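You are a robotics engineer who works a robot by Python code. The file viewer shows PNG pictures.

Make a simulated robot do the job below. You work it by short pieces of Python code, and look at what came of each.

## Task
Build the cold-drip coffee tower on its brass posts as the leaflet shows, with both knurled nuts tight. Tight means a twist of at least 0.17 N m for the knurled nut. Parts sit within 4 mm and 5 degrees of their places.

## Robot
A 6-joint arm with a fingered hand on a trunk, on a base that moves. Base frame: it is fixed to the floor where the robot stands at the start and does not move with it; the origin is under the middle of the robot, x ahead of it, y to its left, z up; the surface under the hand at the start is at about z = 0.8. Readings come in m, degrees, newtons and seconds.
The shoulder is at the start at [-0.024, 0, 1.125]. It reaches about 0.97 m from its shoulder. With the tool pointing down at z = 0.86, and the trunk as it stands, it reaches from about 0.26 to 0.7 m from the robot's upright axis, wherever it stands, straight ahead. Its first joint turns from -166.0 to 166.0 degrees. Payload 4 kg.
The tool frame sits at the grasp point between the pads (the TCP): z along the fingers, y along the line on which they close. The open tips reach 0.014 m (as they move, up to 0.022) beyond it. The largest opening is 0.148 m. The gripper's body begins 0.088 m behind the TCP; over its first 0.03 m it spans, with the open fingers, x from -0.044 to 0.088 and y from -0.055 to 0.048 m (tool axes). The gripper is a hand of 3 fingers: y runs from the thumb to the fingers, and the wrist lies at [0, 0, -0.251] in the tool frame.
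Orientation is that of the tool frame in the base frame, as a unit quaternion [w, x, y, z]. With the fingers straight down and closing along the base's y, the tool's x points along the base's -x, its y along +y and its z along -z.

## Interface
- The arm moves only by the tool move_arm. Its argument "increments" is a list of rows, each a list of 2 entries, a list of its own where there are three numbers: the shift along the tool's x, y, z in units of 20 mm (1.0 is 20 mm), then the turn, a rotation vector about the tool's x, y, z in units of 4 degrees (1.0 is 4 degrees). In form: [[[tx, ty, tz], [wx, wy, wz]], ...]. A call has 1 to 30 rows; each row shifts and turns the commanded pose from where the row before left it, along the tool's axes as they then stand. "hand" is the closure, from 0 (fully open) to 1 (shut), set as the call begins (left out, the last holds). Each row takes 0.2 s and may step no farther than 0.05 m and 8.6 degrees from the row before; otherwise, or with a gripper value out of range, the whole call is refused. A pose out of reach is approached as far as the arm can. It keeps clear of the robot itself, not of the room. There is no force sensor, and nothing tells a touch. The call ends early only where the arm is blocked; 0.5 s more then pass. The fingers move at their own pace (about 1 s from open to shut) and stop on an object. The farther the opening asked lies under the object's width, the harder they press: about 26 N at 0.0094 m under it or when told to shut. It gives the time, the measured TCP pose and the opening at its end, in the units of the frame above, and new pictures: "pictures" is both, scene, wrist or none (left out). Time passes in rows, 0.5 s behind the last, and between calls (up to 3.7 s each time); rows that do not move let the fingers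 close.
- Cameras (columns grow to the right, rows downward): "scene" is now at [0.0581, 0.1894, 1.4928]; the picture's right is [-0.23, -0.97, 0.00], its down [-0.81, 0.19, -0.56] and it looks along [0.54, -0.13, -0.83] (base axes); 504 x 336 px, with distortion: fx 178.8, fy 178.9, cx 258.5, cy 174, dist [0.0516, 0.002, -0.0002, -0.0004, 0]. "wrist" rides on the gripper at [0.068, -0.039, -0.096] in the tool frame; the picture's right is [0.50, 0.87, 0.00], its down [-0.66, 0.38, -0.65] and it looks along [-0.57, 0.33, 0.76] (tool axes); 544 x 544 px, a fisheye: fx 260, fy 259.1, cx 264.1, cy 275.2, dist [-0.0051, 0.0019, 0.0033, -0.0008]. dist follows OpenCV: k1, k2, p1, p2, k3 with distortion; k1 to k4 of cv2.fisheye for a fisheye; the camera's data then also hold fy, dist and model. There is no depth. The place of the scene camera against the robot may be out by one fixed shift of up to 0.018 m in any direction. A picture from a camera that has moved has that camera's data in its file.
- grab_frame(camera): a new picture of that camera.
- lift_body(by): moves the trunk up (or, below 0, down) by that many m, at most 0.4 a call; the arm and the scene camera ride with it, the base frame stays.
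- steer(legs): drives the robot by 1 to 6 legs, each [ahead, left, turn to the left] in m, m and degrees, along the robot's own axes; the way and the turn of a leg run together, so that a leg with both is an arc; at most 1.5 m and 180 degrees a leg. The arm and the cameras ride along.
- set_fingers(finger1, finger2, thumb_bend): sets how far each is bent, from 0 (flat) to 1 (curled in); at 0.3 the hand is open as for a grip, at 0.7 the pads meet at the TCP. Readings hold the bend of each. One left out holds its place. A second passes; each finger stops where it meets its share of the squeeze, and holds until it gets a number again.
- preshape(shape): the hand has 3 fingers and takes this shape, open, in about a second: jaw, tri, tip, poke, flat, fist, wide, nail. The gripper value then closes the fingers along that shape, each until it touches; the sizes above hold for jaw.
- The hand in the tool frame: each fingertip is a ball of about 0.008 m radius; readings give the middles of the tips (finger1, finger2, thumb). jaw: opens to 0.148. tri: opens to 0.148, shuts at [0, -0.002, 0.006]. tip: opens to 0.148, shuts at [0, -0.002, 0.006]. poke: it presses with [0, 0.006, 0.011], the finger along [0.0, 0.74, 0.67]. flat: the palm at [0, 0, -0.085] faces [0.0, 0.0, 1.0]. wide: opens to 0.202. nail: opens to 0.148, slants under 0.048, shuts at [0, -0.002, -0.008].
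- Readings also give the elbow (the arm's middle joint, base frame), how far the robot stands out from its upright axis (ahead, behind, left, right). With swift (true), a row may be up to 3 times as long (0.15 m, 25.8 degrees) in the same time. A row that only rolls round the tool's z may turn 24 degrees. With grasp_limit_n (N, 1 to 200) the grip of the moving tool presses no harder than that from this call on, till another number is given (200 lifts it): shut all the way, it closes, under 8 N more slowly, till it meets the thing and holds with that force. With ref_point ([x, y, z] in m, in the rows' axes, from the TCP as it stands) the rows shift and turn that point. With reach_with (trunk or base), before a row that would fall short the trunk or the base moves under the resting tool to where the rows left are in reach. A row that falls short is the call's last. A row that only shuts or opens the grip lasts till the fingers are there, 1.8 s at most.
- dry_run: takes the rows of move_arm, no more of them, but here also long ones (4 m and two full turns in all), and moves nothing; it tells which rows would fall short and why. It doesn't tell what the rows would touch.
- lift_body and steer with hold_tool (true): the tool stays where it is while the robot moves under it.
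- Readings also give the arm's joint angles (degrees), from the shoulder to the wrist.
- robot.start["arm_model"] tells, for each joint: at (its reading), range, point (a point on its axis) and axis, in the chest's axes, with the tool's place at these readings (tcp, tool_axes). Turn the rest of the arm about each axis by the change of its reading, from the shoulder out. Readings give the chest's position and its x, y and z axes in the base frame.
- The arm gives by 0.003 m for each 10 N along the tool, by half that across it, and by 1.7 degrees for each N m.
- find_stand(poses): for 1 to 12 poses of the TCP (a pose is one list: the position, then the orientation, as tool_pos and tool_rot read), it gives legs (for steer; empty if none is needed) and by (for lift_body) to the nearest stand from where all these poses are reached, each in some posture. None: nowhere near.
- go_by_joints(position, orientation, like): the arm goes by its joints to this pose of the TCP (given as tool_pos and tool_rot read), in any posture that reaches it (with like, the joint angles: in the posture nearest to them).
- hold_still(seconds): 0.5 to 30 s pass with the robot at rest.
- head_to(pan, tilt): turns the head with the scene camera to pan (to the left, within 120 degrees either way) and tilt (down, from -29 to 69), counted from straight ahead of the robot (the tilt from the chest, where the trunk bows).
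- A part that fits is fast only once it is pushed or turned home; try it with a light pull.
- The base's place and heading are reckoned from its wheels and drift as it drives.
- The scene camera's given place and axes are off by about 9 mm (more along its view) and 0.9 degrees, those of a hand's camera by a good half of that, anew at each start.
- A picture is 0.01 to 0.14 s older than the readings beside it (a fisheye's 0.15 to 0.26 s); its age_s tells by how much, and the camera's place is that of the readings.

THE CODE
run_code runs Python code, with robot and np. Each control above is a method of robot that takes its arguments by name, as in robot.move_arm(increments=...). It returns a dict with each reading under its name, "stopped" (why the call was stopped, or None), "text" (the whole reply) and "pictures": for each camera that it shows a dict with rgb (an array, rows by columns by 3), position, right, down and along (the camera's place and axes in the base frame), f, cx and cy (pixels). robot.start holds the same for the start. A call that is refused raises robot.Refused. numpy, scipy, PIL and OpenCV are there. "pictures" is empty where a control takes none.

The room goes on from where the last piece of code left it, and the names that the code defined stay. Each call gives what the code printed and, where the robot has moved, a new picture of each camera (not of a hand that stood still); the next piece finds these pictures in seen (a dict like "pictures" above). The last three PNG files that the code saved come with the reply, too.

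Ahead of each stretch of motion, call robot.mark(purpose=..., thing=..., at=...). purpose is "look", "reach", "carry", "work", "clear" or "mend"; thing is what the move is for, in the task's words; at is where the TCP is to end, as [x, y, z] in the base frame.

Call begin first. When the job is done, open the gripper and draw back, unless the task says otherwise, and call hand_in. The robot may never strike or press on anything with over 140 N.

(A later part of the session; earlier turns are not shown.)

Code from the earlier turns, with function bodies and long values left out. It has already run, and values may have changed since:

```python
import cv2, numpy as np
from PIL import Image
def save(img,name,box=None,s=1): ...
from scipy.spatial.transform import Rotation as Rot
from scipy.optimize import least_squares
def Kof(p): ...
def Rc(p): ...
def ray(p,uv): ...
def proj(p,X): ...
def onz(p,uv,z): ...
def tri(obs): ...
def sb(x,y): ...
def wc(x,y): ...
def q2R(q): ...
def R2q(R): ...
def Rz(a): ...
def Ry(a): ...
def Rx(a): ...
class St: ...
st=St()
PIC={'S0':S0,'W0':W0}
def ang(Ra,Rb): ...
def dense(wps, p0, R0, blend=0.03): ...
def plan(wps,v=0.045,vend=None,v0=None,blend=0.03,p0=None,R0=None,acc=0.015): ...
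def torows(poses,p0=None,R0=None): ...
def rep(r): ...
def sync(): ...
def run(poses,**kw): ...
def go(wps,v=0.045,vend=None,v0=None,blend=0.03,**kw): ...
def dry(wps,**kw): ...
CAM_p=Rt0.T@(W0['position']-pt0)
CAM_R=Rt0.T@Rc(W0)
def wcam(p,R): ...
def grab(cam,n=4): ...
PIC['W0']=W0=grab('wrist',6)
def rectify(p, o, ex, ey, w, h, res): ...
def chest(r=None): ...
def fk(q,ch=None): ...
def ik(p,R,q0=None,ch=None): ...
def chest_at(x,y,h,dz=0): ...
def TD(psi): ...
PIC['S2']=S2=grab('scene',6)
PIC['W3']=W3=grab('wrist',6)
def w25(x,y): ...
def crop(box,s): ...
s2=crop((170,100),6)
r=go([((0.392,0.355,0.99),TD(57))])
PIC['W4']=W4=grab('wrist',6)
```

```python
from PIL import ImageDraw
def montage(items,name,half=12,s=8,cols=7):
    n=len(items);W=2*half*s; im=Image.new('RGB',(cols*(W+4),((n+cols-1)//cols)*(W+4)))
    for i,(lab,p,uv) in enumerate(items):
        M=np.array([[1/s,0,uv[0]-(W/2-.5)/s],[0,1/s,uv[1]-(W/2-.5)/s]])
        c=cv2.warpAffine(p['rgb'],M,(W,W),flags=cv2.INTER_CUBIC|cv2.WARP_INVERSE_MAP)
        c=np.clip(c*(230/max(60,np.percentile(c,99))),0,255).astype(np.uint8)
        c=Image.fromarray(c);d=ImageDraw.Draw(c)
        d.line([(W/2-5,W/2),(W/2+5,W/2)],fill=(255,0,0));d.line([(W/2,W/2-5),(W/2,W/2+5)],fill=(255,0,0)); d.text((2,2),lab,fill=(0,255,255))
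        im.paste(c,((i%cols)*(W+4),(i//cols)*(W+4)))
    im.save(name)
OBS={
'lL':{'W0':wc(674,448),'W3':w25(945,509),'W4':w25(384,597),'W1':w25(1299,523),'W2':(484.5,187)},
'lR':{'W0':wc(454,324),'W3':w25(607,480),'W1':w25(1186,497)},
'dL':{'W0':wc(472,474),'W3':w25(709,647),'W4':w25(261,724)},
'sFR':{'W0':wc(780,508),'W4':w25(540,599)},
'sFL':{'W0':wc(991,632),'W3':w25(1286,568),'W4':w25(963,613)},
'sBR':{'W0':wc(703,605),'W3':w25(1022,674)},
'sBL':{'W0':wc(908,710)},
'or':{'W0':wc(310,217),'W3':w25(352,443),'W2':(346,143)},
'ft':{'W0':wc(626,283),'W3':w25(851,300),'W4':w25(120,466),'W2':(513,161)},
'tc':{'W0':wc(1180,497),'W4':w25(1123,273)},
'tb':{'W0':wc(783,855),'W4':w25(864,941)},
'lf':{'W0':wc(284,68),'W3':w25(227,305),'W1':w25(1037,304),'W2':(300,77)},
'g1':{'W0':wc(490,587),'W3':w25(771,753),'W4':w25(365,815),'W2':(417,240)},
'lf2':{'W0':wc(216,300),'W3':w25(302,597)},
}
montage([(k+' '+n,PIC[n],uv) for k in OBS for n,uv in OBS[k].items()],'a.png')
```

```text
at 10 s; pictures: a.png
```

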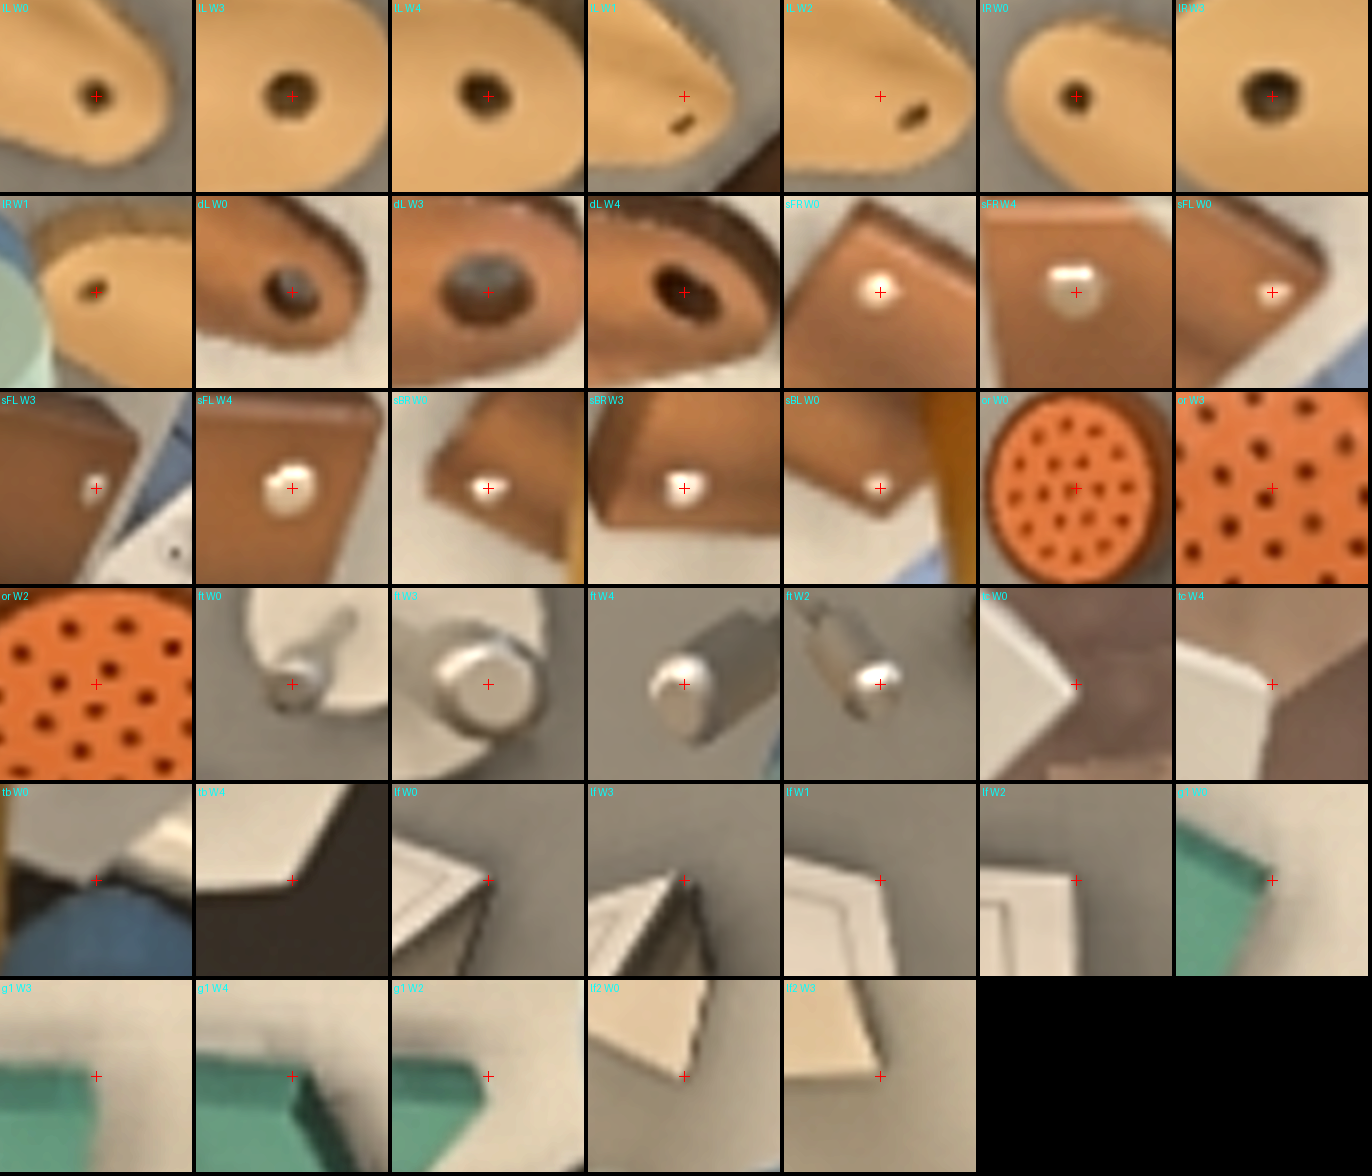

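```python
COR={'lL':{'W0':(0,-1),'W3':(-1,-1),'W4':(-3,-1),'W1':(-2,29),'W2':(34,21)},'lR':{'W0':(0,1),'W3':(-1,0),'W1':(-3,-1)},'dL':{'W0':(0,1),'W3':(-1,-2),'W4':(3,2)},
'sFR':{'W0':(-1,-1),'W4':(-2,-1)},'sFL':{'W0':(2,0),'W3':(-3,1),'W4':(-3,2)},'sBR':{'W0':(1,0),'W3':(1,0)},'or':{'W0':(-6,2),'W3':(-7,10),'W2':(-1,26)},
'ft':{'W0':(0,5),'W3':(0,0),'W4':(-4,8),'W2':(-5,8)},'tc':{'W0':(0,6),'W4':(0,15)},'lf':{'W0':(-3,0),'W3':(-8,-5),'W1':(0,0),'W2':(-3,-2)},
'g1':{'W0':(-10,12),'W3':(0,32),'W4':(0,30),'W2':(-2,28)},'lf2':{'W0':(0,0),'W3':(3,-3)}}
OB={k:{n:np.array(OBS[k][n])+np.array(c)/8 for n,c in COR[k].items()} for k in COR}
for n in ['W0','W1','W2','W3','W4']:
    p=PIC[n]; print(n,p['tool_R'].T@(p['position']-p['tool_pos']), np.degrees(Rot.from_matrix(CAM_R.T@p['tool_R'].T@Rc(p)).as_rotvec()))
STAND={'W0':0,'W1':0}
def camof(p,he,dp=None,so=None):
    c={k:p[k] for k in ('f','fy','cx','cy','dist','model','rgb')}
    M=Rc(p); Rt=M@CAM_R.T
    pos=p['position']+Rt@he[:3]; M=Rt@Rot.from_rotvec(he[3:6]).as_matrix()@CAM_R
    if dp is not None:
        pos=pos+dp[:3]; M=Rot.from_rotvec(dp[3:]).as_matrix()@M
    if so is not None:
        Q=Rot.from_rotvec([0,0,so[3]]).as_matrix(); pos=Q@pos+so[:3]; M=Q@M
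    c['position']=pos; c['right'],c['down'],c['along']=M.T
    return c
def BA(OB,extra=None,verbose=True):
    names=sorted({n for k in OB for n in OB[k]}); keys=list(OB)
    X0=np.array([tri([(PIC[n],uv) for n,uv in OB[k].items()])[0] for k in keys])
    def un(x):
        he=x[:6]; so=x[6:10]; dp=x[10:10+6*len(names)].reshape(-1,6); X=x[10+6*len(names):].reshape(-1,3); return he,so,dp,X
    def f(x):
        he,so,dp,X=un(x); res=[]
        cams={n:camof(PIC[n],he,dp[i],so if STAND.get(n,1)==0 else None) for i,n in enumerate(names)}
        for n in names:
            js=[j for j,k in enumerate(keys) if n in OB[k]]
            res.append(((proj(cams[n],X[js]).reshape(-1,2)-np.array([OB[keys[j]][n] for j in js]))/0.3).ravel())
        res+= [he[:3]/0.003,he[3:]/np.radians(0.35),so/[.005,.005,.001,.008],(dp/np.array([.0005]*3+[np.radians(.08)]*3)).ravel()]
        if extra: res.append(extra(he,dict(zip(keys,X))))
        return np.concatenate(res)
    x0=np.r_[np.zeros(10+6*len(names)),X0.ravel()]
    s=least_squares(f,x0,x_scale=1e-3,loss='soft_l1',f_scale=2)
    he,so,dp,X=un(s.x); C=np.linalg.inv(s.jac.T@s.jac); sd=np.sqrt(np.diag(C))
    cams={n:camof(PIC[n],he,dp[i],so if STAND.get(n,1)==0 else None) for i,n in enumerate(names)}
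    if verbose:
        print('he mm',he[:3]*1e3,'+-',sd[:3]*1e3,'deg',np.degrees(he[3:]),'+-',np.degrees(sd[3:6]),'so',so,'cost',s.cost)
        for i,n in enumerate(names): print(n,(dp[i,:3]*1e3).round(1),np.degrees(dp[i,3:]).round(2))
        for j,k in enumerate(keys): print(k,X[j],{n:(proj(cams[n],X[j])-uv).round(1).tolist() for n,uv in OB[k].items()})
    return he,cams,dict(zip(keys,X))
HE,CAMS,PTS=BA(OB)
```

```text
W0 [ 0.0679 -0.0392 -0.0955] [-0. -0. -0.]
W1 [ 0.071  -0.0395 -0.0957] [ 0.0454 -0.0924 -0.0336]
W2 [ 0.0702 -0.04   -0.0971] [ 0.0661  0.1172 -0.1636]
W3 [ 0.0678 -0.0415 -0.0952] [0.2325 0.1532 0.0695]
W4 [ 0.0681 -0.04   -0.0954] [0.1816 0.1048 0.0852]
he mm [-0.22    4.0588  3.0511] +- [2.3716 2.484  2.507 ] deg [ 0.2364 -0.5827  0.4222] +- [0.1427 0.2318 0.1391] so [0.0003 0.0024 0.     0.0005] cost 15.598515159381101
W0 [-0.2  0.2 -0.1] [ 0.09 -0.01 -0.07]
W1 [ 0.2 -0.2  0.1] [-0.01 -0.03  0.01]
W2 [ 0.   0.3 -0.2] [ 0.02  0.04 -0.03]
W3 [-0.2 -0.3  0.2] [-0.08  0.02  0.02]
W4 [0.1 0.  0. ] [-0.01  0.01  0.05]
lL [0.4749 0.2069 0.8164] {'W0': [-0.1, 0.1], 'W3': [-0.1, 0.1], 'W4': [0.0, -0.2], 'W1': [0.2, -0.1], 'W2': [-0.1, 0.2]}
lR [0.4554 0.0276 0.8171] {'W0': [-0.0, 0.1], 'W3': [-0.0, -0.1], 'W1': [-0.0, 0.0]}
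dL [0.5655 0.0766 0.8156] {'W0': [0.1, -0.0], 'W3': [-0.0, 0.1], 'W4': [-0.0, -0.0]}
sFR [0.4765 0.2932 0.8275] {'W0': [-0.0, 0.1], 'W4': [-0.0, -0.0]}
sFL [0.4928 0.5012 0.8275] {'W0': [-0.2, 0.2], 'W3': [0.0, -0.1], 'W4': [0.0, -0.1]}
sBR [0.5864 0.2843 0.8259] {'W0': [-0.1, 0.2], 'W3': [0.0, -0.2]}
or [ 0.4174 -0.1024  0.8241] {'W0': [0.1, 0.1], 'W3': [-0.1, 0.1], 'W2': [0.0, -0.1]}
ft [0.3587 0.1312 0.8772] {'W0': [0.1, -0.9], 'W3': [0.1, -0.0], 'W4': [0.1, 0.3], 'W2': [-0.1, 0.0]}
tc [0.3178 0.5862 0.7827] {'W0': [-0.0, -0.0], 'W4': [0.0, -0.0]}
lf [ 0.3238 -0.1651  0.8114] {'W0': [0.3, -0.4], 'W3': [-0.1, 0.1], 'W1': [-0.2, 0.2], 'W2': [0.2, -0.0]}
g1 [0.6666 0.119  0.8197] {'W0': [0.1, 0.0], 'W3': [-0.0, 0.1], 'W4': [-0.1, 0.1], 'W2': [-0.0, -0.2]}
lf2 [ 0.5261 -0.1946  0.7876] {'W0': [-0.1, 0.2], 'W3': [-0.0, -0.2]}
at 10 s; pictures: none, as the robot has not moved
```

```python
def toolcam(he):
    c={k:W0[k] for k in ('f','fy','cx','cy','dist','model')}
    c['position']=CAM_p+he[:3]; M=Rot.from_rotvec(he[3:6]).as_matrix()@CAM_R; c['right'],c['down'],c['along']=M.T; return c
def sph(c,X,r,n=60):
    d=np.array(X)-c['position'];L=np.linalg.norm(d);d/=L
    a=np.cross(d,[0.3,0.5,0.1]);a/=np.linalg.norm(a);b=np.cross(d,a);t=np.linspace(0,2*np.pi,n);s=r/L
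    return c['position']+L*(np.sqrt(1-s*s)*d+s*(np.cos(t)[:,None]*a+np.sin(t)[:,None]*b))
def circ(c,r,n=60,R=None):
    t=np.linspace(0,2*np.pi,n,endpoint=False); u=np.stack([np.cos(t),np.sin(t),0*t],1)*r
    return np.array(c)+(u if R is None else u@R.T)
def view(img,box,s,curves=(),gain=1.0,pts=()):
    x0,y0,x1,y1=box; M=np.array([[1/s,0,x0+.5/s-.5],[0,1/s,y0+.5/s-.5]])
    c=cv2.warpAffine(img,M,(int((x1-x0)*s),int((y1-y0)*s)),flags=cv2.INTER_CUBIC|cv2.WARP_INVERSE_MAP)
    c=Image.fromarray(np.clip(c*gain,0,255).astype(np.uint8));d=ImageDraw.Draw(c)
    cols=[(255,0,0),(0,255,0),(0,255,255),(255,0,255),(255,255,0)]
    for i,u in enumerate(curves):
        for a in np.array(u).reshape(-1,2):
            x,y=(a[0]-x0+.5)*s-.5,(a[1]-y0+.5)*s-.5; d.ellipse([x-1,y-1,x+1,y+1],fill=cols[i%5])
    return c
def hcat(ims,name):
    W=sum(i.width+4 for i in ims);H=max(i.height for i in ims);o=Image.new('RGB',(W,H));x=0
    for i in ims: o.paste(i,(x,0));x+=i.width+4
    o.save(name)
tips=np.array(st.r['fingertips']); c0=toolcam(np.zeros(6)); c1=toolcam(HE)
cv=[np.vstack([proj(c,sph(c,t,0.008)) for t in tips]) for c in (c0,c1)]
hcat([view(W3['rgb'],(45,160,125,250),6,cv,1.6),view(W4['rgb'],(225,335,305,425),6,cv,1.6),view(W4['rgb'],(400,160,480,250),6,cv,1.6)],'a.png')
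for n in ['W0','W1','W2','W3','W4']:
    p=PIC[n]; Rt=Rc(p)@CAM_R.T; print(n,p['position']-Rt@CAM_p,p['tool_pos'])
```

```text
W0 [0.2852 0.1942 1.217 ] [0.2852 0.1942 1.217 ]
W1 [ 0.2695 -0.3645  1.055 ] [ 0.2722 -0.3658  1.056 ]
W2 [ 0.318  -0.2053  1.0556] [ 0.3209 -0.2061  1.0552]
W3 [0.406  0.0597 1.0295] [0.4075 0.0614 1.03  ]
W4 [0.3896 0.356  0.9881] [0.3905 0.3563 0.9884]
at 10 s; pictures: a.png
```

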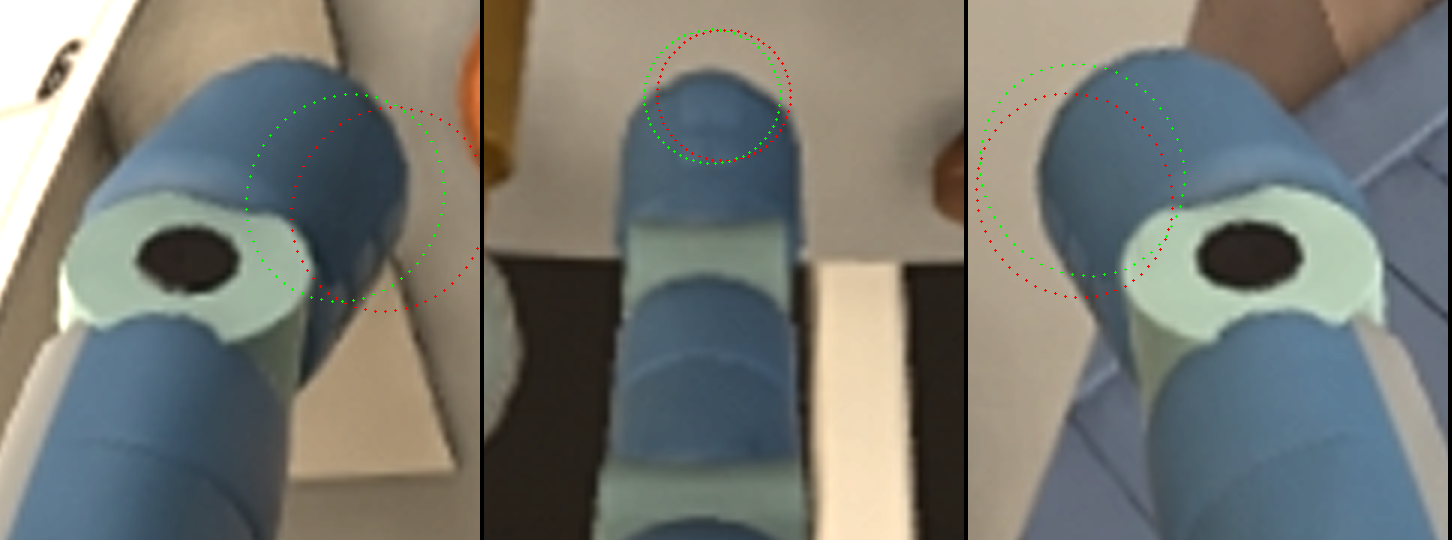

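```python
TIPUV=np.array([(431.9,187.7),(262.2,361.2),(92.6,189.1)])
def tipres(he,X=None):
    c=toolcam(he); T0=np.array(robot.start['fingertips']); u=T0*[1,1,0]; u/=np.linalg.norm(u,axis=1)[:,None]
    x=np.zeros(2)
    g=lambda x:np.r_[((proj(c,T0+u*x[0]+[0,0,x[1]])-TIPUV)/0.8).ravel(),(x-[0.004,0])/0.005]
    for i in range(3):
        r=g(x);J=np.stack([(g(x+1e-5*e)-r)/1e-5 for e in np.eye(2)],1);x=x-np.linalg.lstsq(J,r,rcond=None)[0]
    tipres.x=x
    return g(x)
for k in ('tc','lf2'): OB.pop(k)
HE,CAMS,PTS=BA(OB,tipres); print(tipres(HE),tipres.x)
hcat([view(W4['rgb'],(200,105,325,255),6,gain=1.6),view(W3['rgb'],(440,115,544,225),6,gain=1.6)],'a.png')
hcat([view(W4['rgb'],(190,215,430,400),6,gain=1.8)],'b.png')
```

```text
he mm [-1.5735  3.6869  5.7398] +- [1.6395 1.0254 2.3033] deg [ 0.399  -0.289   0.2468] +- [0.1561 0.2154 0.1167] so [ 0.0009  0.0027  0.0003 -0.0004] cost 24.902062917328955
W0 [-0.2  0.2 -0. ] [ 0.17  0.01 -0.08]
W1 [ 0.2 -0.2  0.1] [-0.01 -0.04  0.01]
W2 [ 0.1  0.3 -0.2] [ 0.03  0.03 -0.04]
W3 [ 0.1 -0.3  0.2] [-0.1   0.    0.01]
W4 [-0.2 -0.  -0.1] [-0.02  0.03  0.02]
lL [0.4742 0.2063 0.8126] {'W0': [-0.1, 0.1], 'W3': [-0.1, 0.1], 'W4': [0.0, -0.3], 'W1': [0.3, -0.1], 'W2': [-0.1, 0.3]}
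lR [0.4551 0.027  0.8135] {'W0': [-0.0, 0.1], 'W3': [-0.0, -0.1], 'W1': [-0.0, 0.0]}
dL [0.5652 0.0763 0.8113] {'W0': [0.1, -0.0], 'W3': [-0.1, 0.0], 'W4': [-0.0, 0.0]}
sFR [0.4756 0.2927 0.8239] {'W0': [-0.0, 0.1], 'W4': [-0.0, -0.1]}
sFL [0.491  0.5002 0.8243] {'W0': [-0.2, 0.2], 'W3': [0.0, -0.1], 'W4': [0.0, -0.1]}
sBR [0.585  0.2838 0.8221] {'W0': [-0.1, 0.2], 'W3': [0.0, -0.2]}
or [ 0.4174 -0.1032  0.8209] {'W0': [0.0, 0.1], 'W3': [-0.1, 0.0], 'W2': [0.0, -0.1]}
ft [0.3584 0.1303 0.8741] {'W0': [0.0, -0.9], 'W3': [0.2, 0.1], 'W4': [0.0, 0.2], 'W2': [-0.1, 0.0]}
lf [ 0.3239 -0.1661  0.8087] {'W0': [0.3, -0.3], 'W3': [-0.1, 0.1], 'W1': [-0.2, 0.2], 'W2': [0.2, -0.0]}
g1 [0.6661 0.1189 0.8149] {'W0': [0.2, 0.0], 'W3': [-0.0, 0.1], 'W4': [-0.1, 0.1], 'W2': [-0.0, -0.2]}
[ 0.4794 -0.5143  1.4329 -3.1969 -1.4785  2.2179  0.1276 -0.108 ] [ 0.0046 -0.0005]
at 10 s; pictures: a.png, b.png
```

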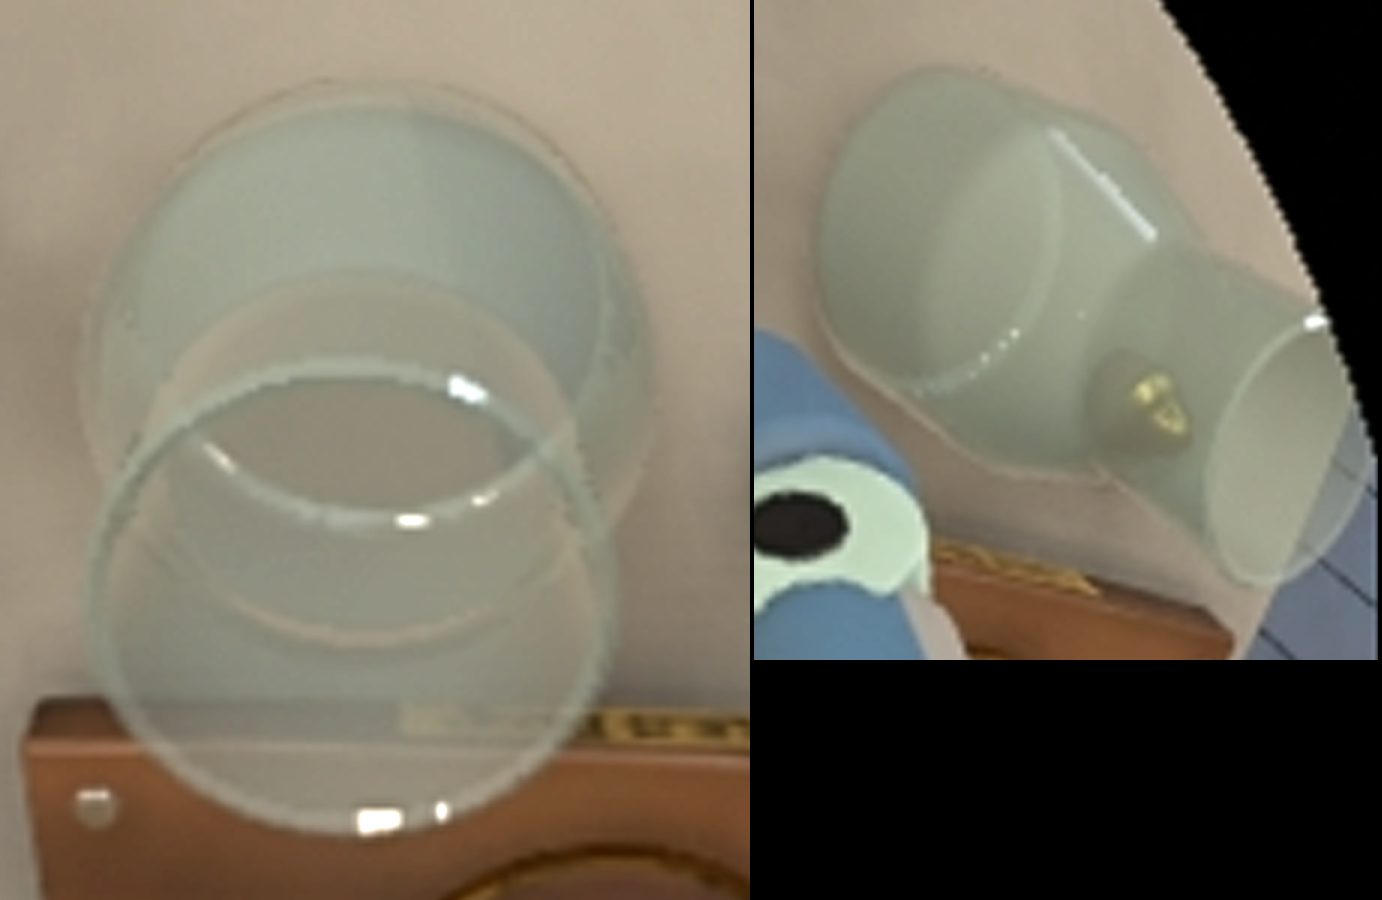

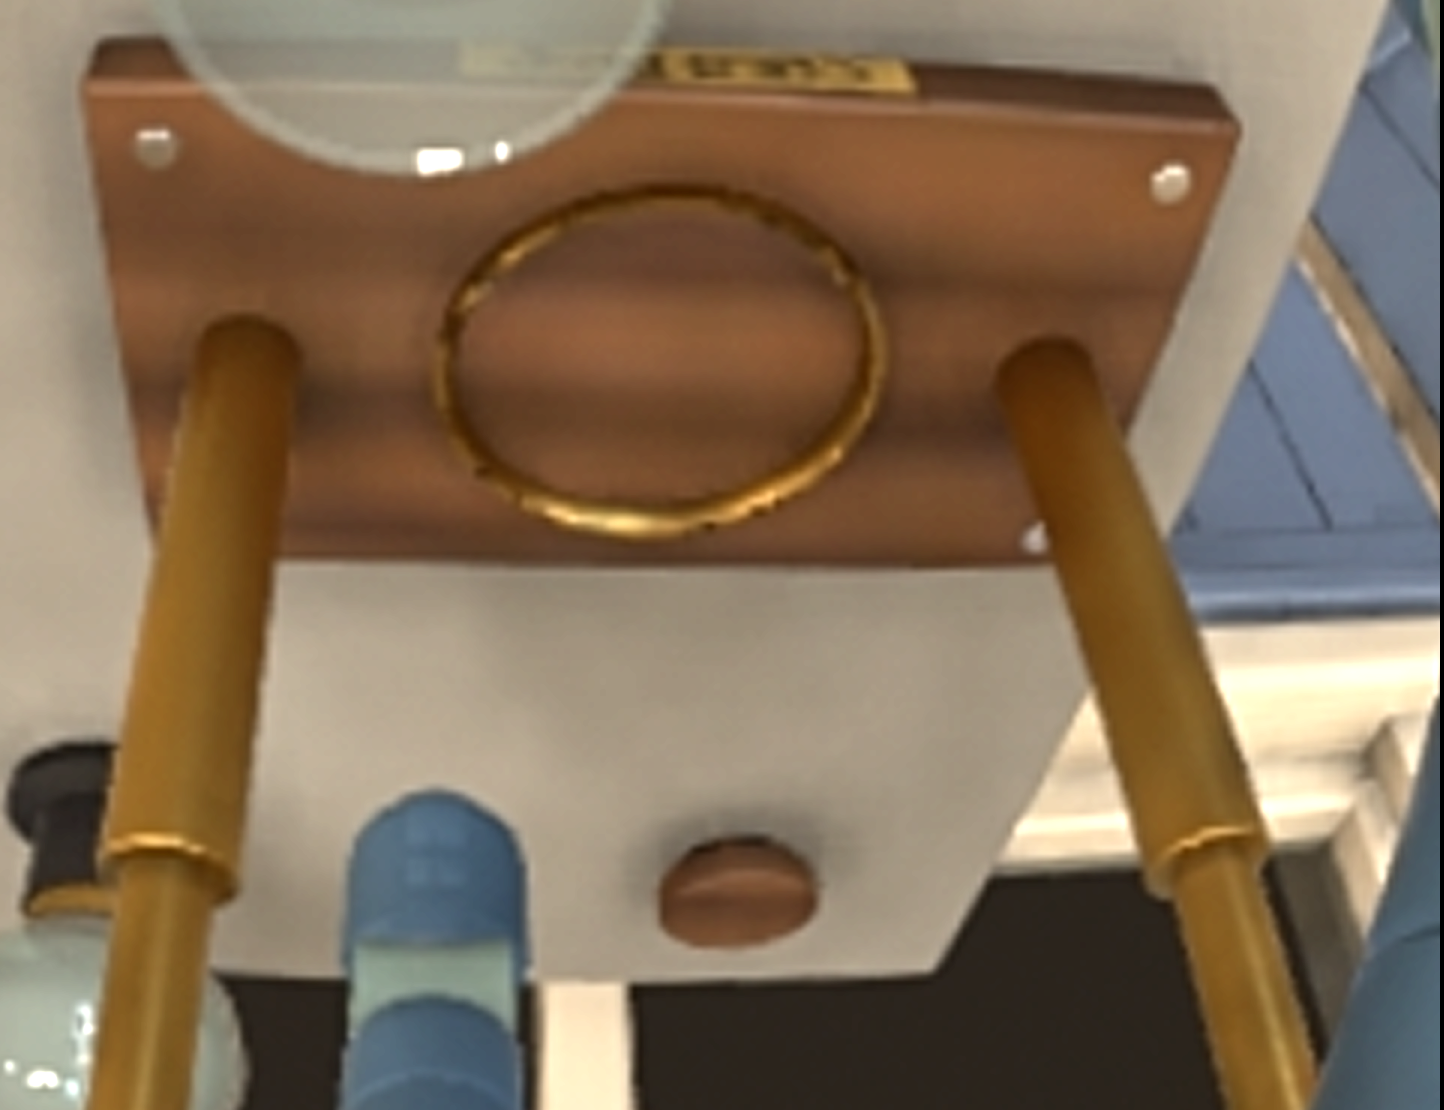

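```python
def fitcirc(obs,c0,r0,fixz=None,fixr=None,fixxy=None):
    def un(x):
        c=np.array(x[:3]); r=x[3]
        if fixz is not None: c[2]=fixz
        if fixr is not None: r=fixr
        if fixxy is not None: c[:2]=fixxy
        return c,r
    def f(x):
        c,r=un(x); out=[]
        for cam,uv in obs:
            X=onz(cam,uv,c[2]).reshape(-1,3); d=X-c; n=d/np.linalg.norm(d,axis=1)[:,None]
            a=proj(cam,c+r*n).reshape(-1,2); t=proj(cam,c+r*n+1e-4*np.cross([0,0,1],n)).reshape(-1,2)-a; t/=np.linalg.norm(t,axis=1)[:,None]
            e=np.array(uv).reshape(-1,2)-a; out.append(e[:,0]*t[:,1]-e[:,1]*t[:,0])
        return np.r_[np.concatenate(out),(x-np.r_[c0,r0])*1e-1]
    s=least_squares(f,np.r_[c0,r0],x_scale=1e-3,loss='soft_l1'); c,r=un(s.x)
    return c,round(float(r),4),round(float(np.sqrt(np.mean(s.fun[:-4]**2))),2)
def pts_(box,s,L,dx=0): return [crop(box,s)(x-dx,y) for x,y in L]
C=CAMS
rim4=pts_((200,105),6,[(350,357),(88,610),(618,600),(350,838),(160,428),(545,425),(170,780),(540,775)])
rim3=pts_((440,115),6,[(1203,480),(1240,370),(1310,318),(1265,583),(1215,545),(1345,520)],754)
print('rim',fitcirc([(C['W4'],rim4),(C['W3'],rim3)],(0.39,0.357,0.92),0.028))
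bot4=pts_((200,105),6,[(365,103),(612,300),(370,525),(205,450),(500,135),(220,155)])
bot3=pts_((440,115),6,[(815,250),(850,125),(940,68),(1062,190),(1010,340),(920,392)],754)
print('bot',fitcirc([(C['W4'],bot4),(C['W3'],bot3)],(0.39,0.357,0.80),0.04))
ring=pts_((190,215),6,[(446,370),(660,197),(875,350),(640,522),(510,258),(800,232),(800,478),(500,475)])
print('ring',fitcirc([(C['W4'],ring)],(0.54,0.39,0.825),0.04,fixz=0.825))
print('screws',PTS['sFL']/2+PTS['sBR']/2, np.degrees(np.arctan2(*(PTS['sFL']-PTS['sFR'])[:2])))
pR=pts_((190,215),6,[(200,345),(245,315),(298,350),(220,322),(280,325)]); pL=pts_((190,215),6,[(997,378),(1045,338),(1088,355),(1015,348)])
print(fitcirc([(C['W4'],pR)],(0.53,0.3,0.823),0.012,fixz=0.822,fixr=0.012),fitcirc([(C['W4'],pL)],(0.54,0.48,0.823),0.012,fixz=0.822,fixr=0.012))
print('shoulder R',tri([(C['W4'],crop((190,215),6)(171,872)),(C['W0'],wc(746,683))]))
print('shoulder L',tri([(C['W4'],crop((190,215),6)(1208,862)),(C['W0'],wc(957,780))]))
for nm,xy,uvs in [('R',(0.531,0.302),[wc(729,972),wc(730,922),wc(746,683)]),('L',(0.545,0.482),[wc(992,1035),wc(988,995),wc(957,780)])]:
    for uv in uvs:
        d=ray(C['W0'],uv);o=C['W0']['position'];t=(np.array(xy)-o[:2])@d[:2]/(d[:2]@d[:2]);print(nm,o+t*d)
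```

```text
rim (array([0.3868, 0.3528, 0.9276]), 0.0287, 0.76)
bot (array([0.387 , 0.3534, 0.8054]), 0.0406, 1.0)
ring (array([0.5392, 0.3933, 0.825 ]), 0.0468, 0.26)
screws [0.538  0.392  0.8232] 4.265302898318967
(array([0.5329, 0.3035, 0.822 ]), 0.012, 0.39) (array([0.5465, 0.4824, 0.822 ]), 0.012, 0.28)
shoulder R (array([0.5326, 0.3028, 0.9497]), [array([-0.6, -0.5]), array([0.1, 0.3])])
shoulder L (array([0.5379, 0.4763, 0.956 ]), [array([-0.6,  0.2]), array([0.3, 0. ])])
R [0.5308 0.3023 1.1488]
R [0.5312 0.3015 1.1212]
R [0.5311 0.3017 0.9507]
L [0.5466 0.4804 1.1478]
L [0.546  0.481  1.1209]
L [0.5448 0.4822 0.9487]
at 10 s; pictures: none, as the robot has not moved
```

```python
def toolof(p):
    Rt=Rc(p)@CAM_R.T; return p['position']-Rt@CAM_p,Rt
def resync(p=None,k=0.7):
    pr=np.array(st.r['tool_pos']);Rr=q2R(st.r['tool_rot'])
    if p is not None:
        pc,Rcam=toolof(p); pr=0.35*pr+0.65*pc; Rr=Rot.from_matrix([Rr,Rcam]).mean().as_matrix()
    d=pr-st.p; w=Rot.from_matrix(Rr@st.R.T).as_rotvec()
    st.p=st.p+k*d; st.R=Rot.from_rotvec(k*w).as_matrix()@st.R
    print('resync',(d*1e3).round(1),np.degrees(w).round(2))
def shot(name,n=5,k=0.5):
    p=grab('wrist',n); PIC[name]=p; CAMS[name]=camof(p,HE); p['tips']=np.array(st.r['fingertips']); p['w']=st.r['gripper_width']
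    if k: resync(p,k)
    else:
        pc,Rcam=toolof(p); print('cam-tool err',((pc-st.p)*1e3).round(1),np.degrees(Rot.from_matrix(Rcam@st.R.T).as_rotvec()).round(2))
    return p
def grip(h,lim=None,n=1,**kw):
    if lim: kw['grasp_limit_n']=lim
    r=robot.move_arm(increments=[[[0,0,0],[0,0,0]]]*n,hand=h,**kw); rep(r); print(r['bend'],r['fingertips']); return r
resync(W4,1.0)
robot.mark(purpose='reach',thing='carafe',at=[0.387,0.353,0.914])
r=go([((0.387,0.353,0.96),TD(57)),((0.387,0.353,0.914),TD(57))],v=0.025,vend=0.008,hand=0.38)
print(r['bend'],r['fingertips'])
W5=shot('W5')
save(W5['rgb'],'a.png',None,2.5)
```

```text
resync [-2.1  1.1 -1.8] [-0.35 -0.14  0.01]
t=11.5 pos [0.3864 0.3525 0.9161] err mm [-0.6 -0.5  2.1] rot err [0.28 0.15 0.01] w 0.1004 J [-28.6, 19.6, 0.0, 122.9, -6.2, 31.0, -23.5] stopped None
[0.43, 0.45, 0.43] [[0.0506, 0.0293, 0.0054], [-0.0473, 0.0283, 0.0059], [-0.0002, -0.0563, 0.0055]]
resync [-1.2 -0.8  1.6] [0.32 0.23 0.03]
at 12 s; pictures: scene, wrist, a.png
```

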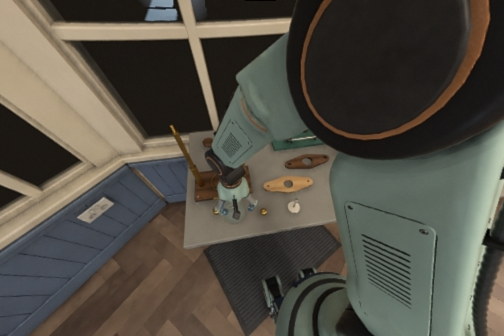

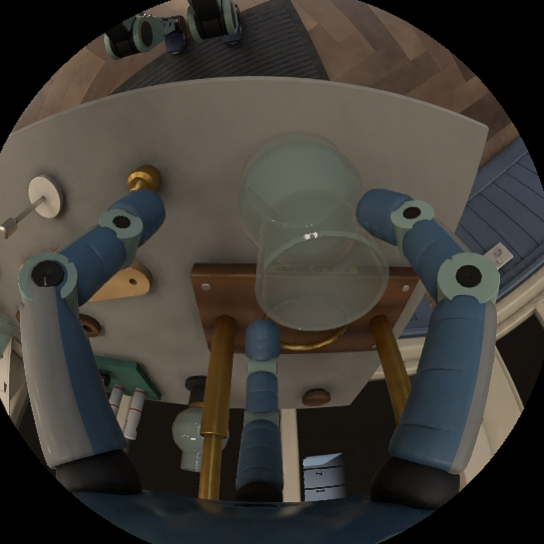

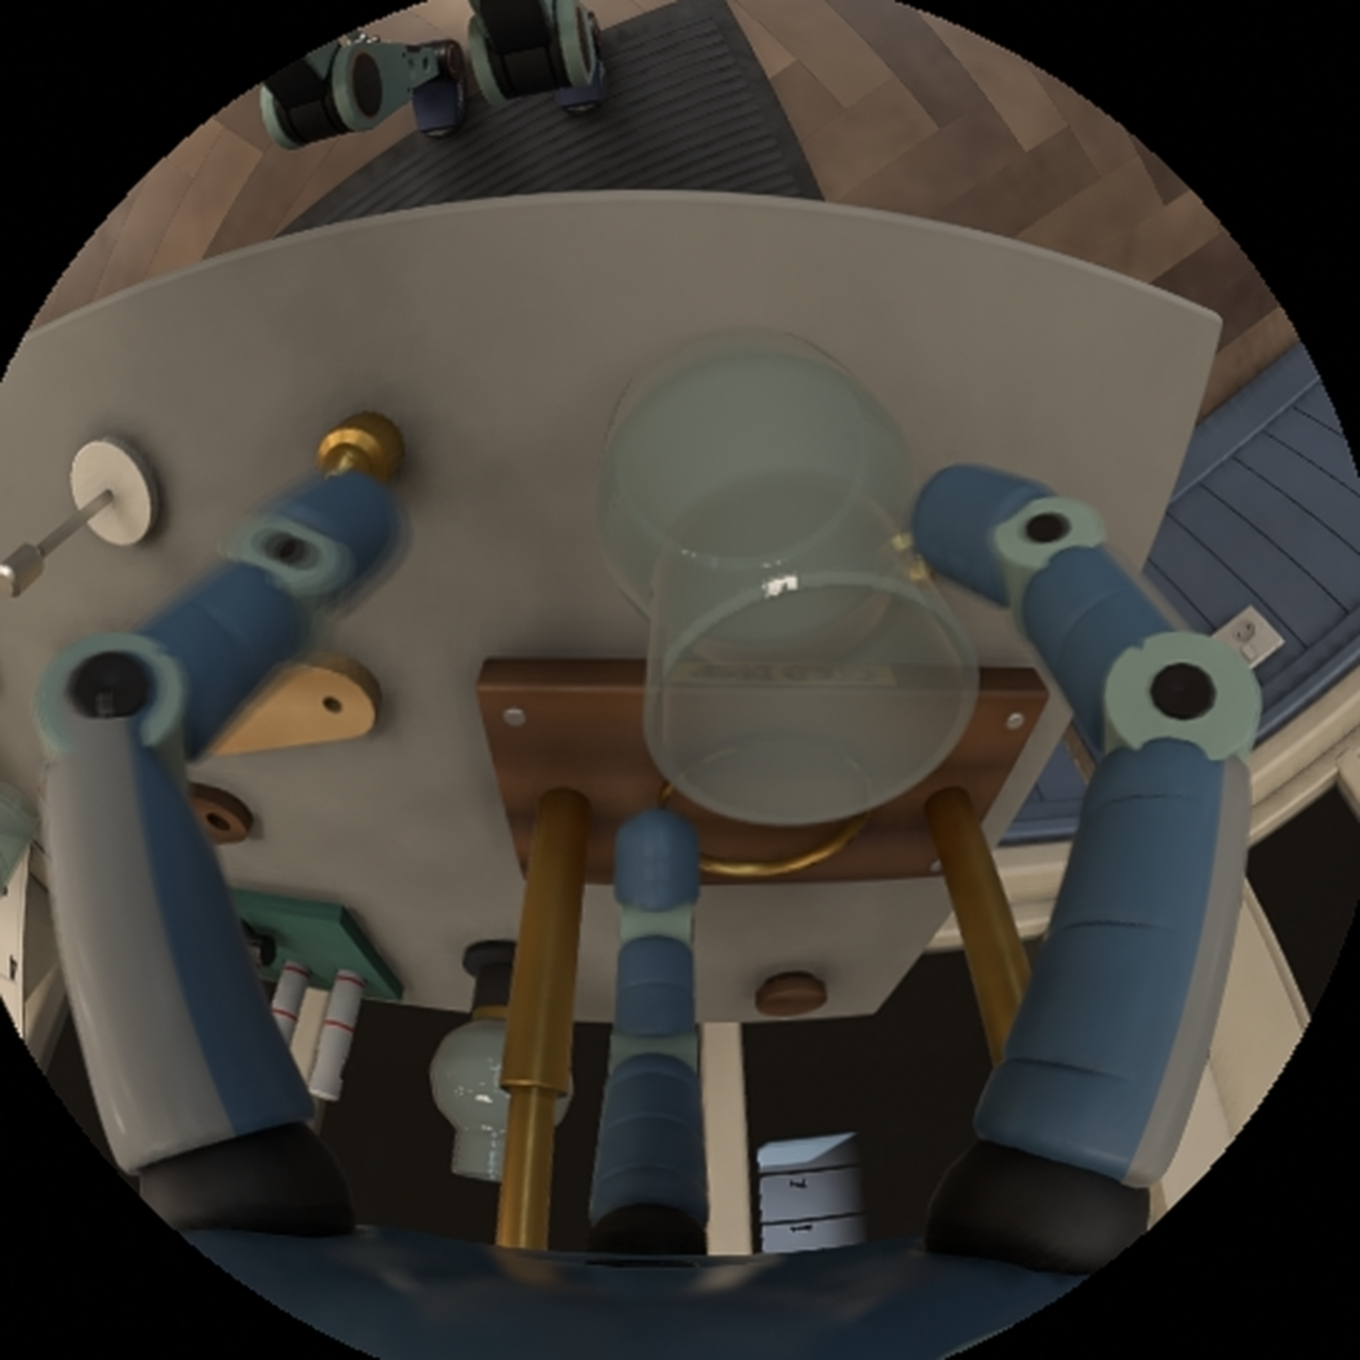

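```python
fs=[]
for i in range(4):
    r=robot.grab_frame(camera='wrist'); fs.append(r['pictures']['wrist']); print(r['text'] if i==0 else {k:r.get(k) for k in ('time_s','bend','fingertips','tool_pos')})
hcat([view(f['rgb'],(20,120,200,320),2,gain=1.5) for f in fs],'a.png')
W5b=grab('wrist',4); S5=grab('scene',4)
hcat([view(W5b['rgb'],(200,120,440,360),5,gain=1.6)],'b.png')
hcat([view(S5['rgb'],(190,160,290,240),12,gain=1.4)],'c.png')
```

```text
taken
{'time_s': None, 'bend': None, 'fingertips': None, 'tool_pos': None}
{'time_s': None, 'bend': None, 'fingertips': None, 'tool_pos': None}
{'time_s': None, 'bend': None, 'fingertips': None, 'tool_pos': None}
at 12 s; pictures: a.png, b.png, c.png
```

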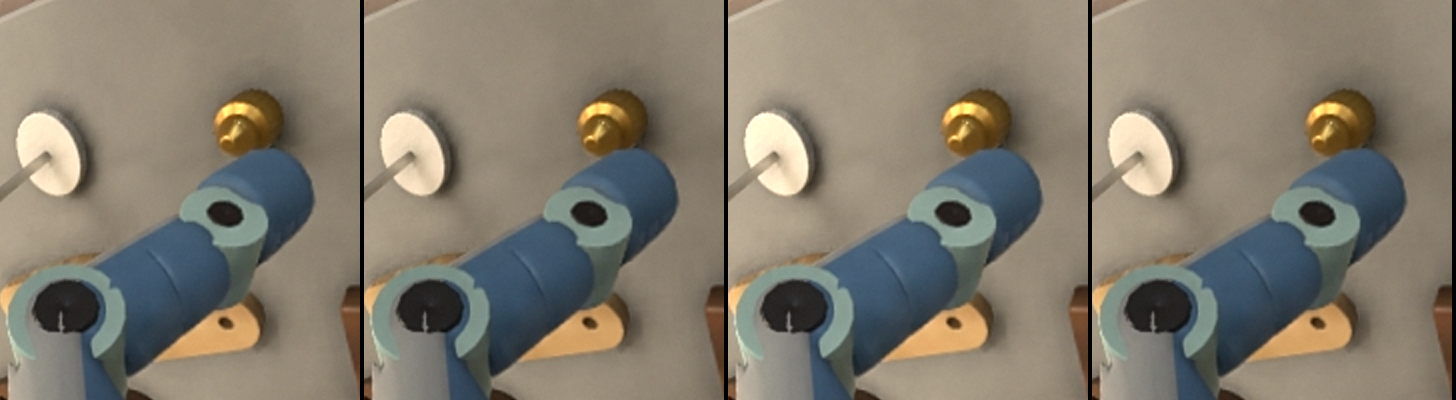

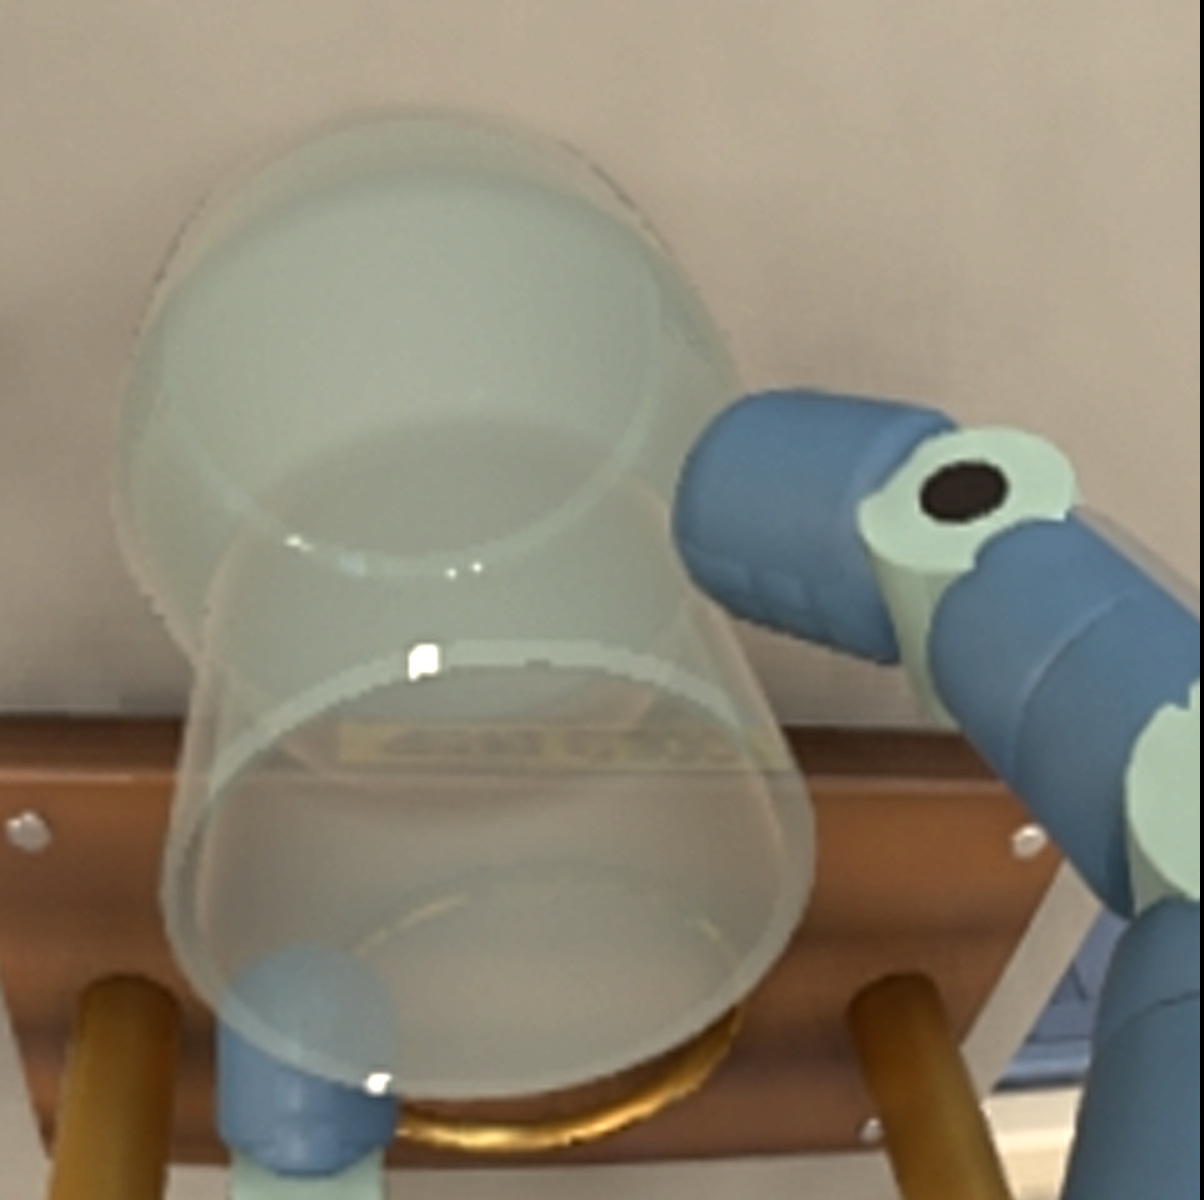

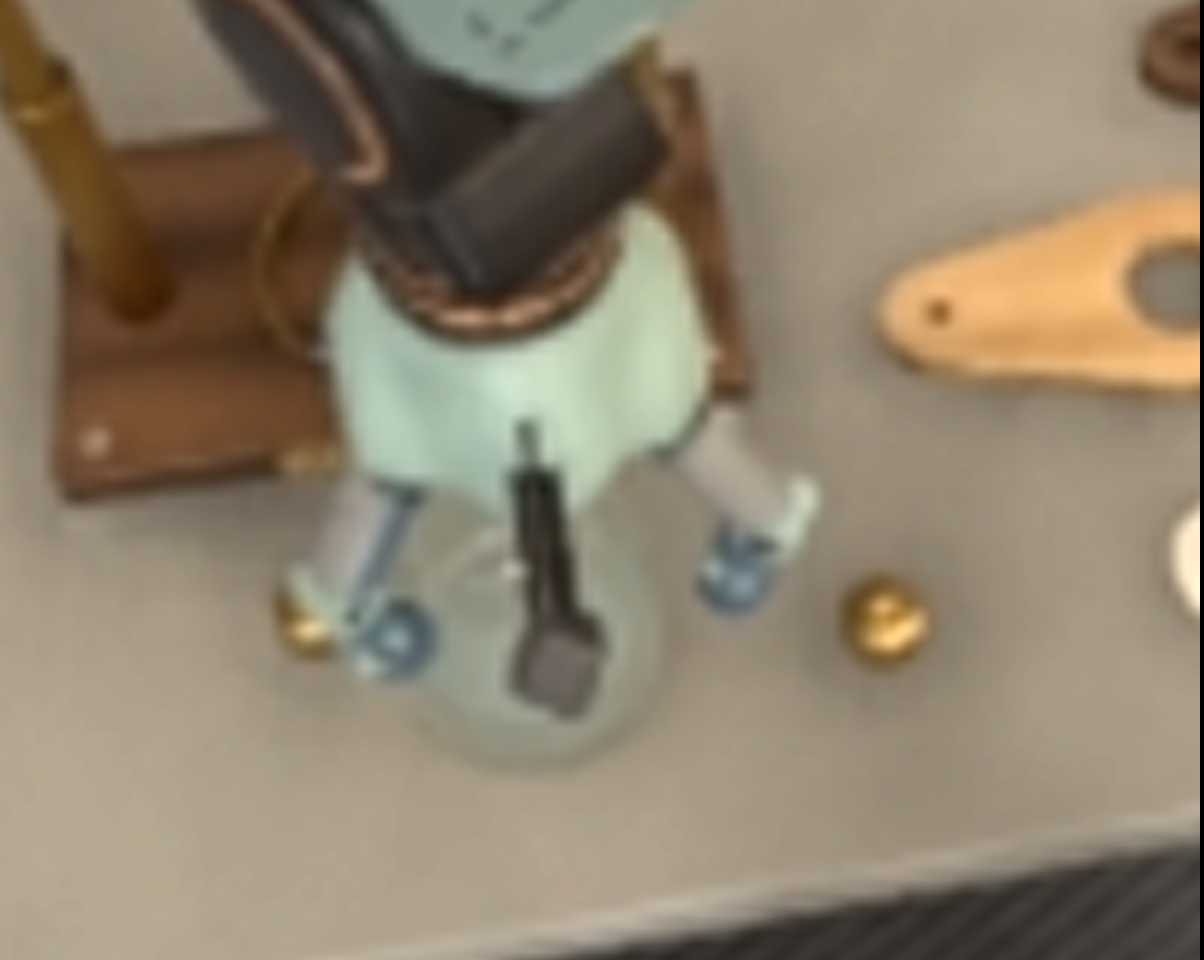

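```python
r=robot.hold_still(seconds=0.5); rep(r); print(r['text'])
W5c=shot('W5c',k=0); CAMS['W5b']=camof(W5b,HE)
rimb=pts_((200,120),5,[(160,890),(525,640),(815,850),(480,1098),(270,718),(730,700),(250,1020),(740,1000)])
botb=pts_((200,120),5,[(420,170),(160,360),(660,320),(420,578),(230,510),(600,500),(230,235),(590,215)])
print(fitcirc([(CAMS['W5b'],rimb)],(0.39,0.36,0.927),0.0287,fixr=0.0287),fitcirc([(CAMS['W5b'],botb)],(0.39,0.36,0.805),0.04,fixr=0.0406))
rima=[w25(*u) for u in [(643,715),(815,572),(980,680),(790,824),(700,615),(925,595),(690,795),(920,785)]]
bota=[w25(*u) for u in [(750,352),(614,450),(868,450),(745,565)]]
print(fitcirc([(CAMS['W5'],rima)],(0.39,0.36,0.927),0.0287,fixr=0.0287),fitcirc([(CAMS['W5'],bota)],(0.39,0.36,0.805),0.04,fixr=0.0406))
save(W5c['rgb'],'a.png',None,2.5)
```

```text
t=12.6 pos [0.3865 0.3526 0.9164] err mm [ 0.1 -0.   1.6] rot err [ 0.23  0.01 -0.01] w 0.0912 J [-28.6, 19.6, 0.0, 122.9, -6.2, 31.0, -23.5] stopped None
time_s: 12.6
tool_pos: [0.3865, 0.3526, 0.9164]
tool_rot: [-0.002, 0.284, 0.959, 0.003]
gripper_width: 0.0912
shape: jaw
bend: [0.45, 0.45, 0.45]
fingertips: [[0.0459, 0.027, 0.0056], [-0.0466, 0.0267, 0.006], [0.0, -0.0542, 0.0064]]
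joint angles: [-28.6, 19.6, 0.0, 122.9, -6.2, 31.0, -23.5]
elbow: [0.2121, 0.2346, 1.444]
trunk travel left (down, up): [-0.275, 0.042]
robot x, y, heading: [0.0469, 0.1624, -0.3]
stands out: [0.417, 0.278, 0.348, 0.26]
chest position: [-0.0047, 0.1595, 1.1297]
chest axes: [[0.9912, -0.0033, -0.1322], [0.0033, 1.0, 0.0], [0.1322, -0.0004, 0.9912]]
head pan, tilt: [-13.5, 56.0]
cam-tool err [-0.9 -0.5  0.7] [0.21 0.18 0.04]
(array([0.394 , 0.368 , 0.9275]), 0.0287, 1.13) (array([0.3985, 0.3682, 0.8023]), 0.0406, 1.99)
(array([0.3852, 0.3793, 0.9285]), 0.0287, 0.86) (array([0.3884, 0.3791, 0.8044]), 0.0406, 2.25)
at 13 s; pictures: scene, wrist, a.png
```

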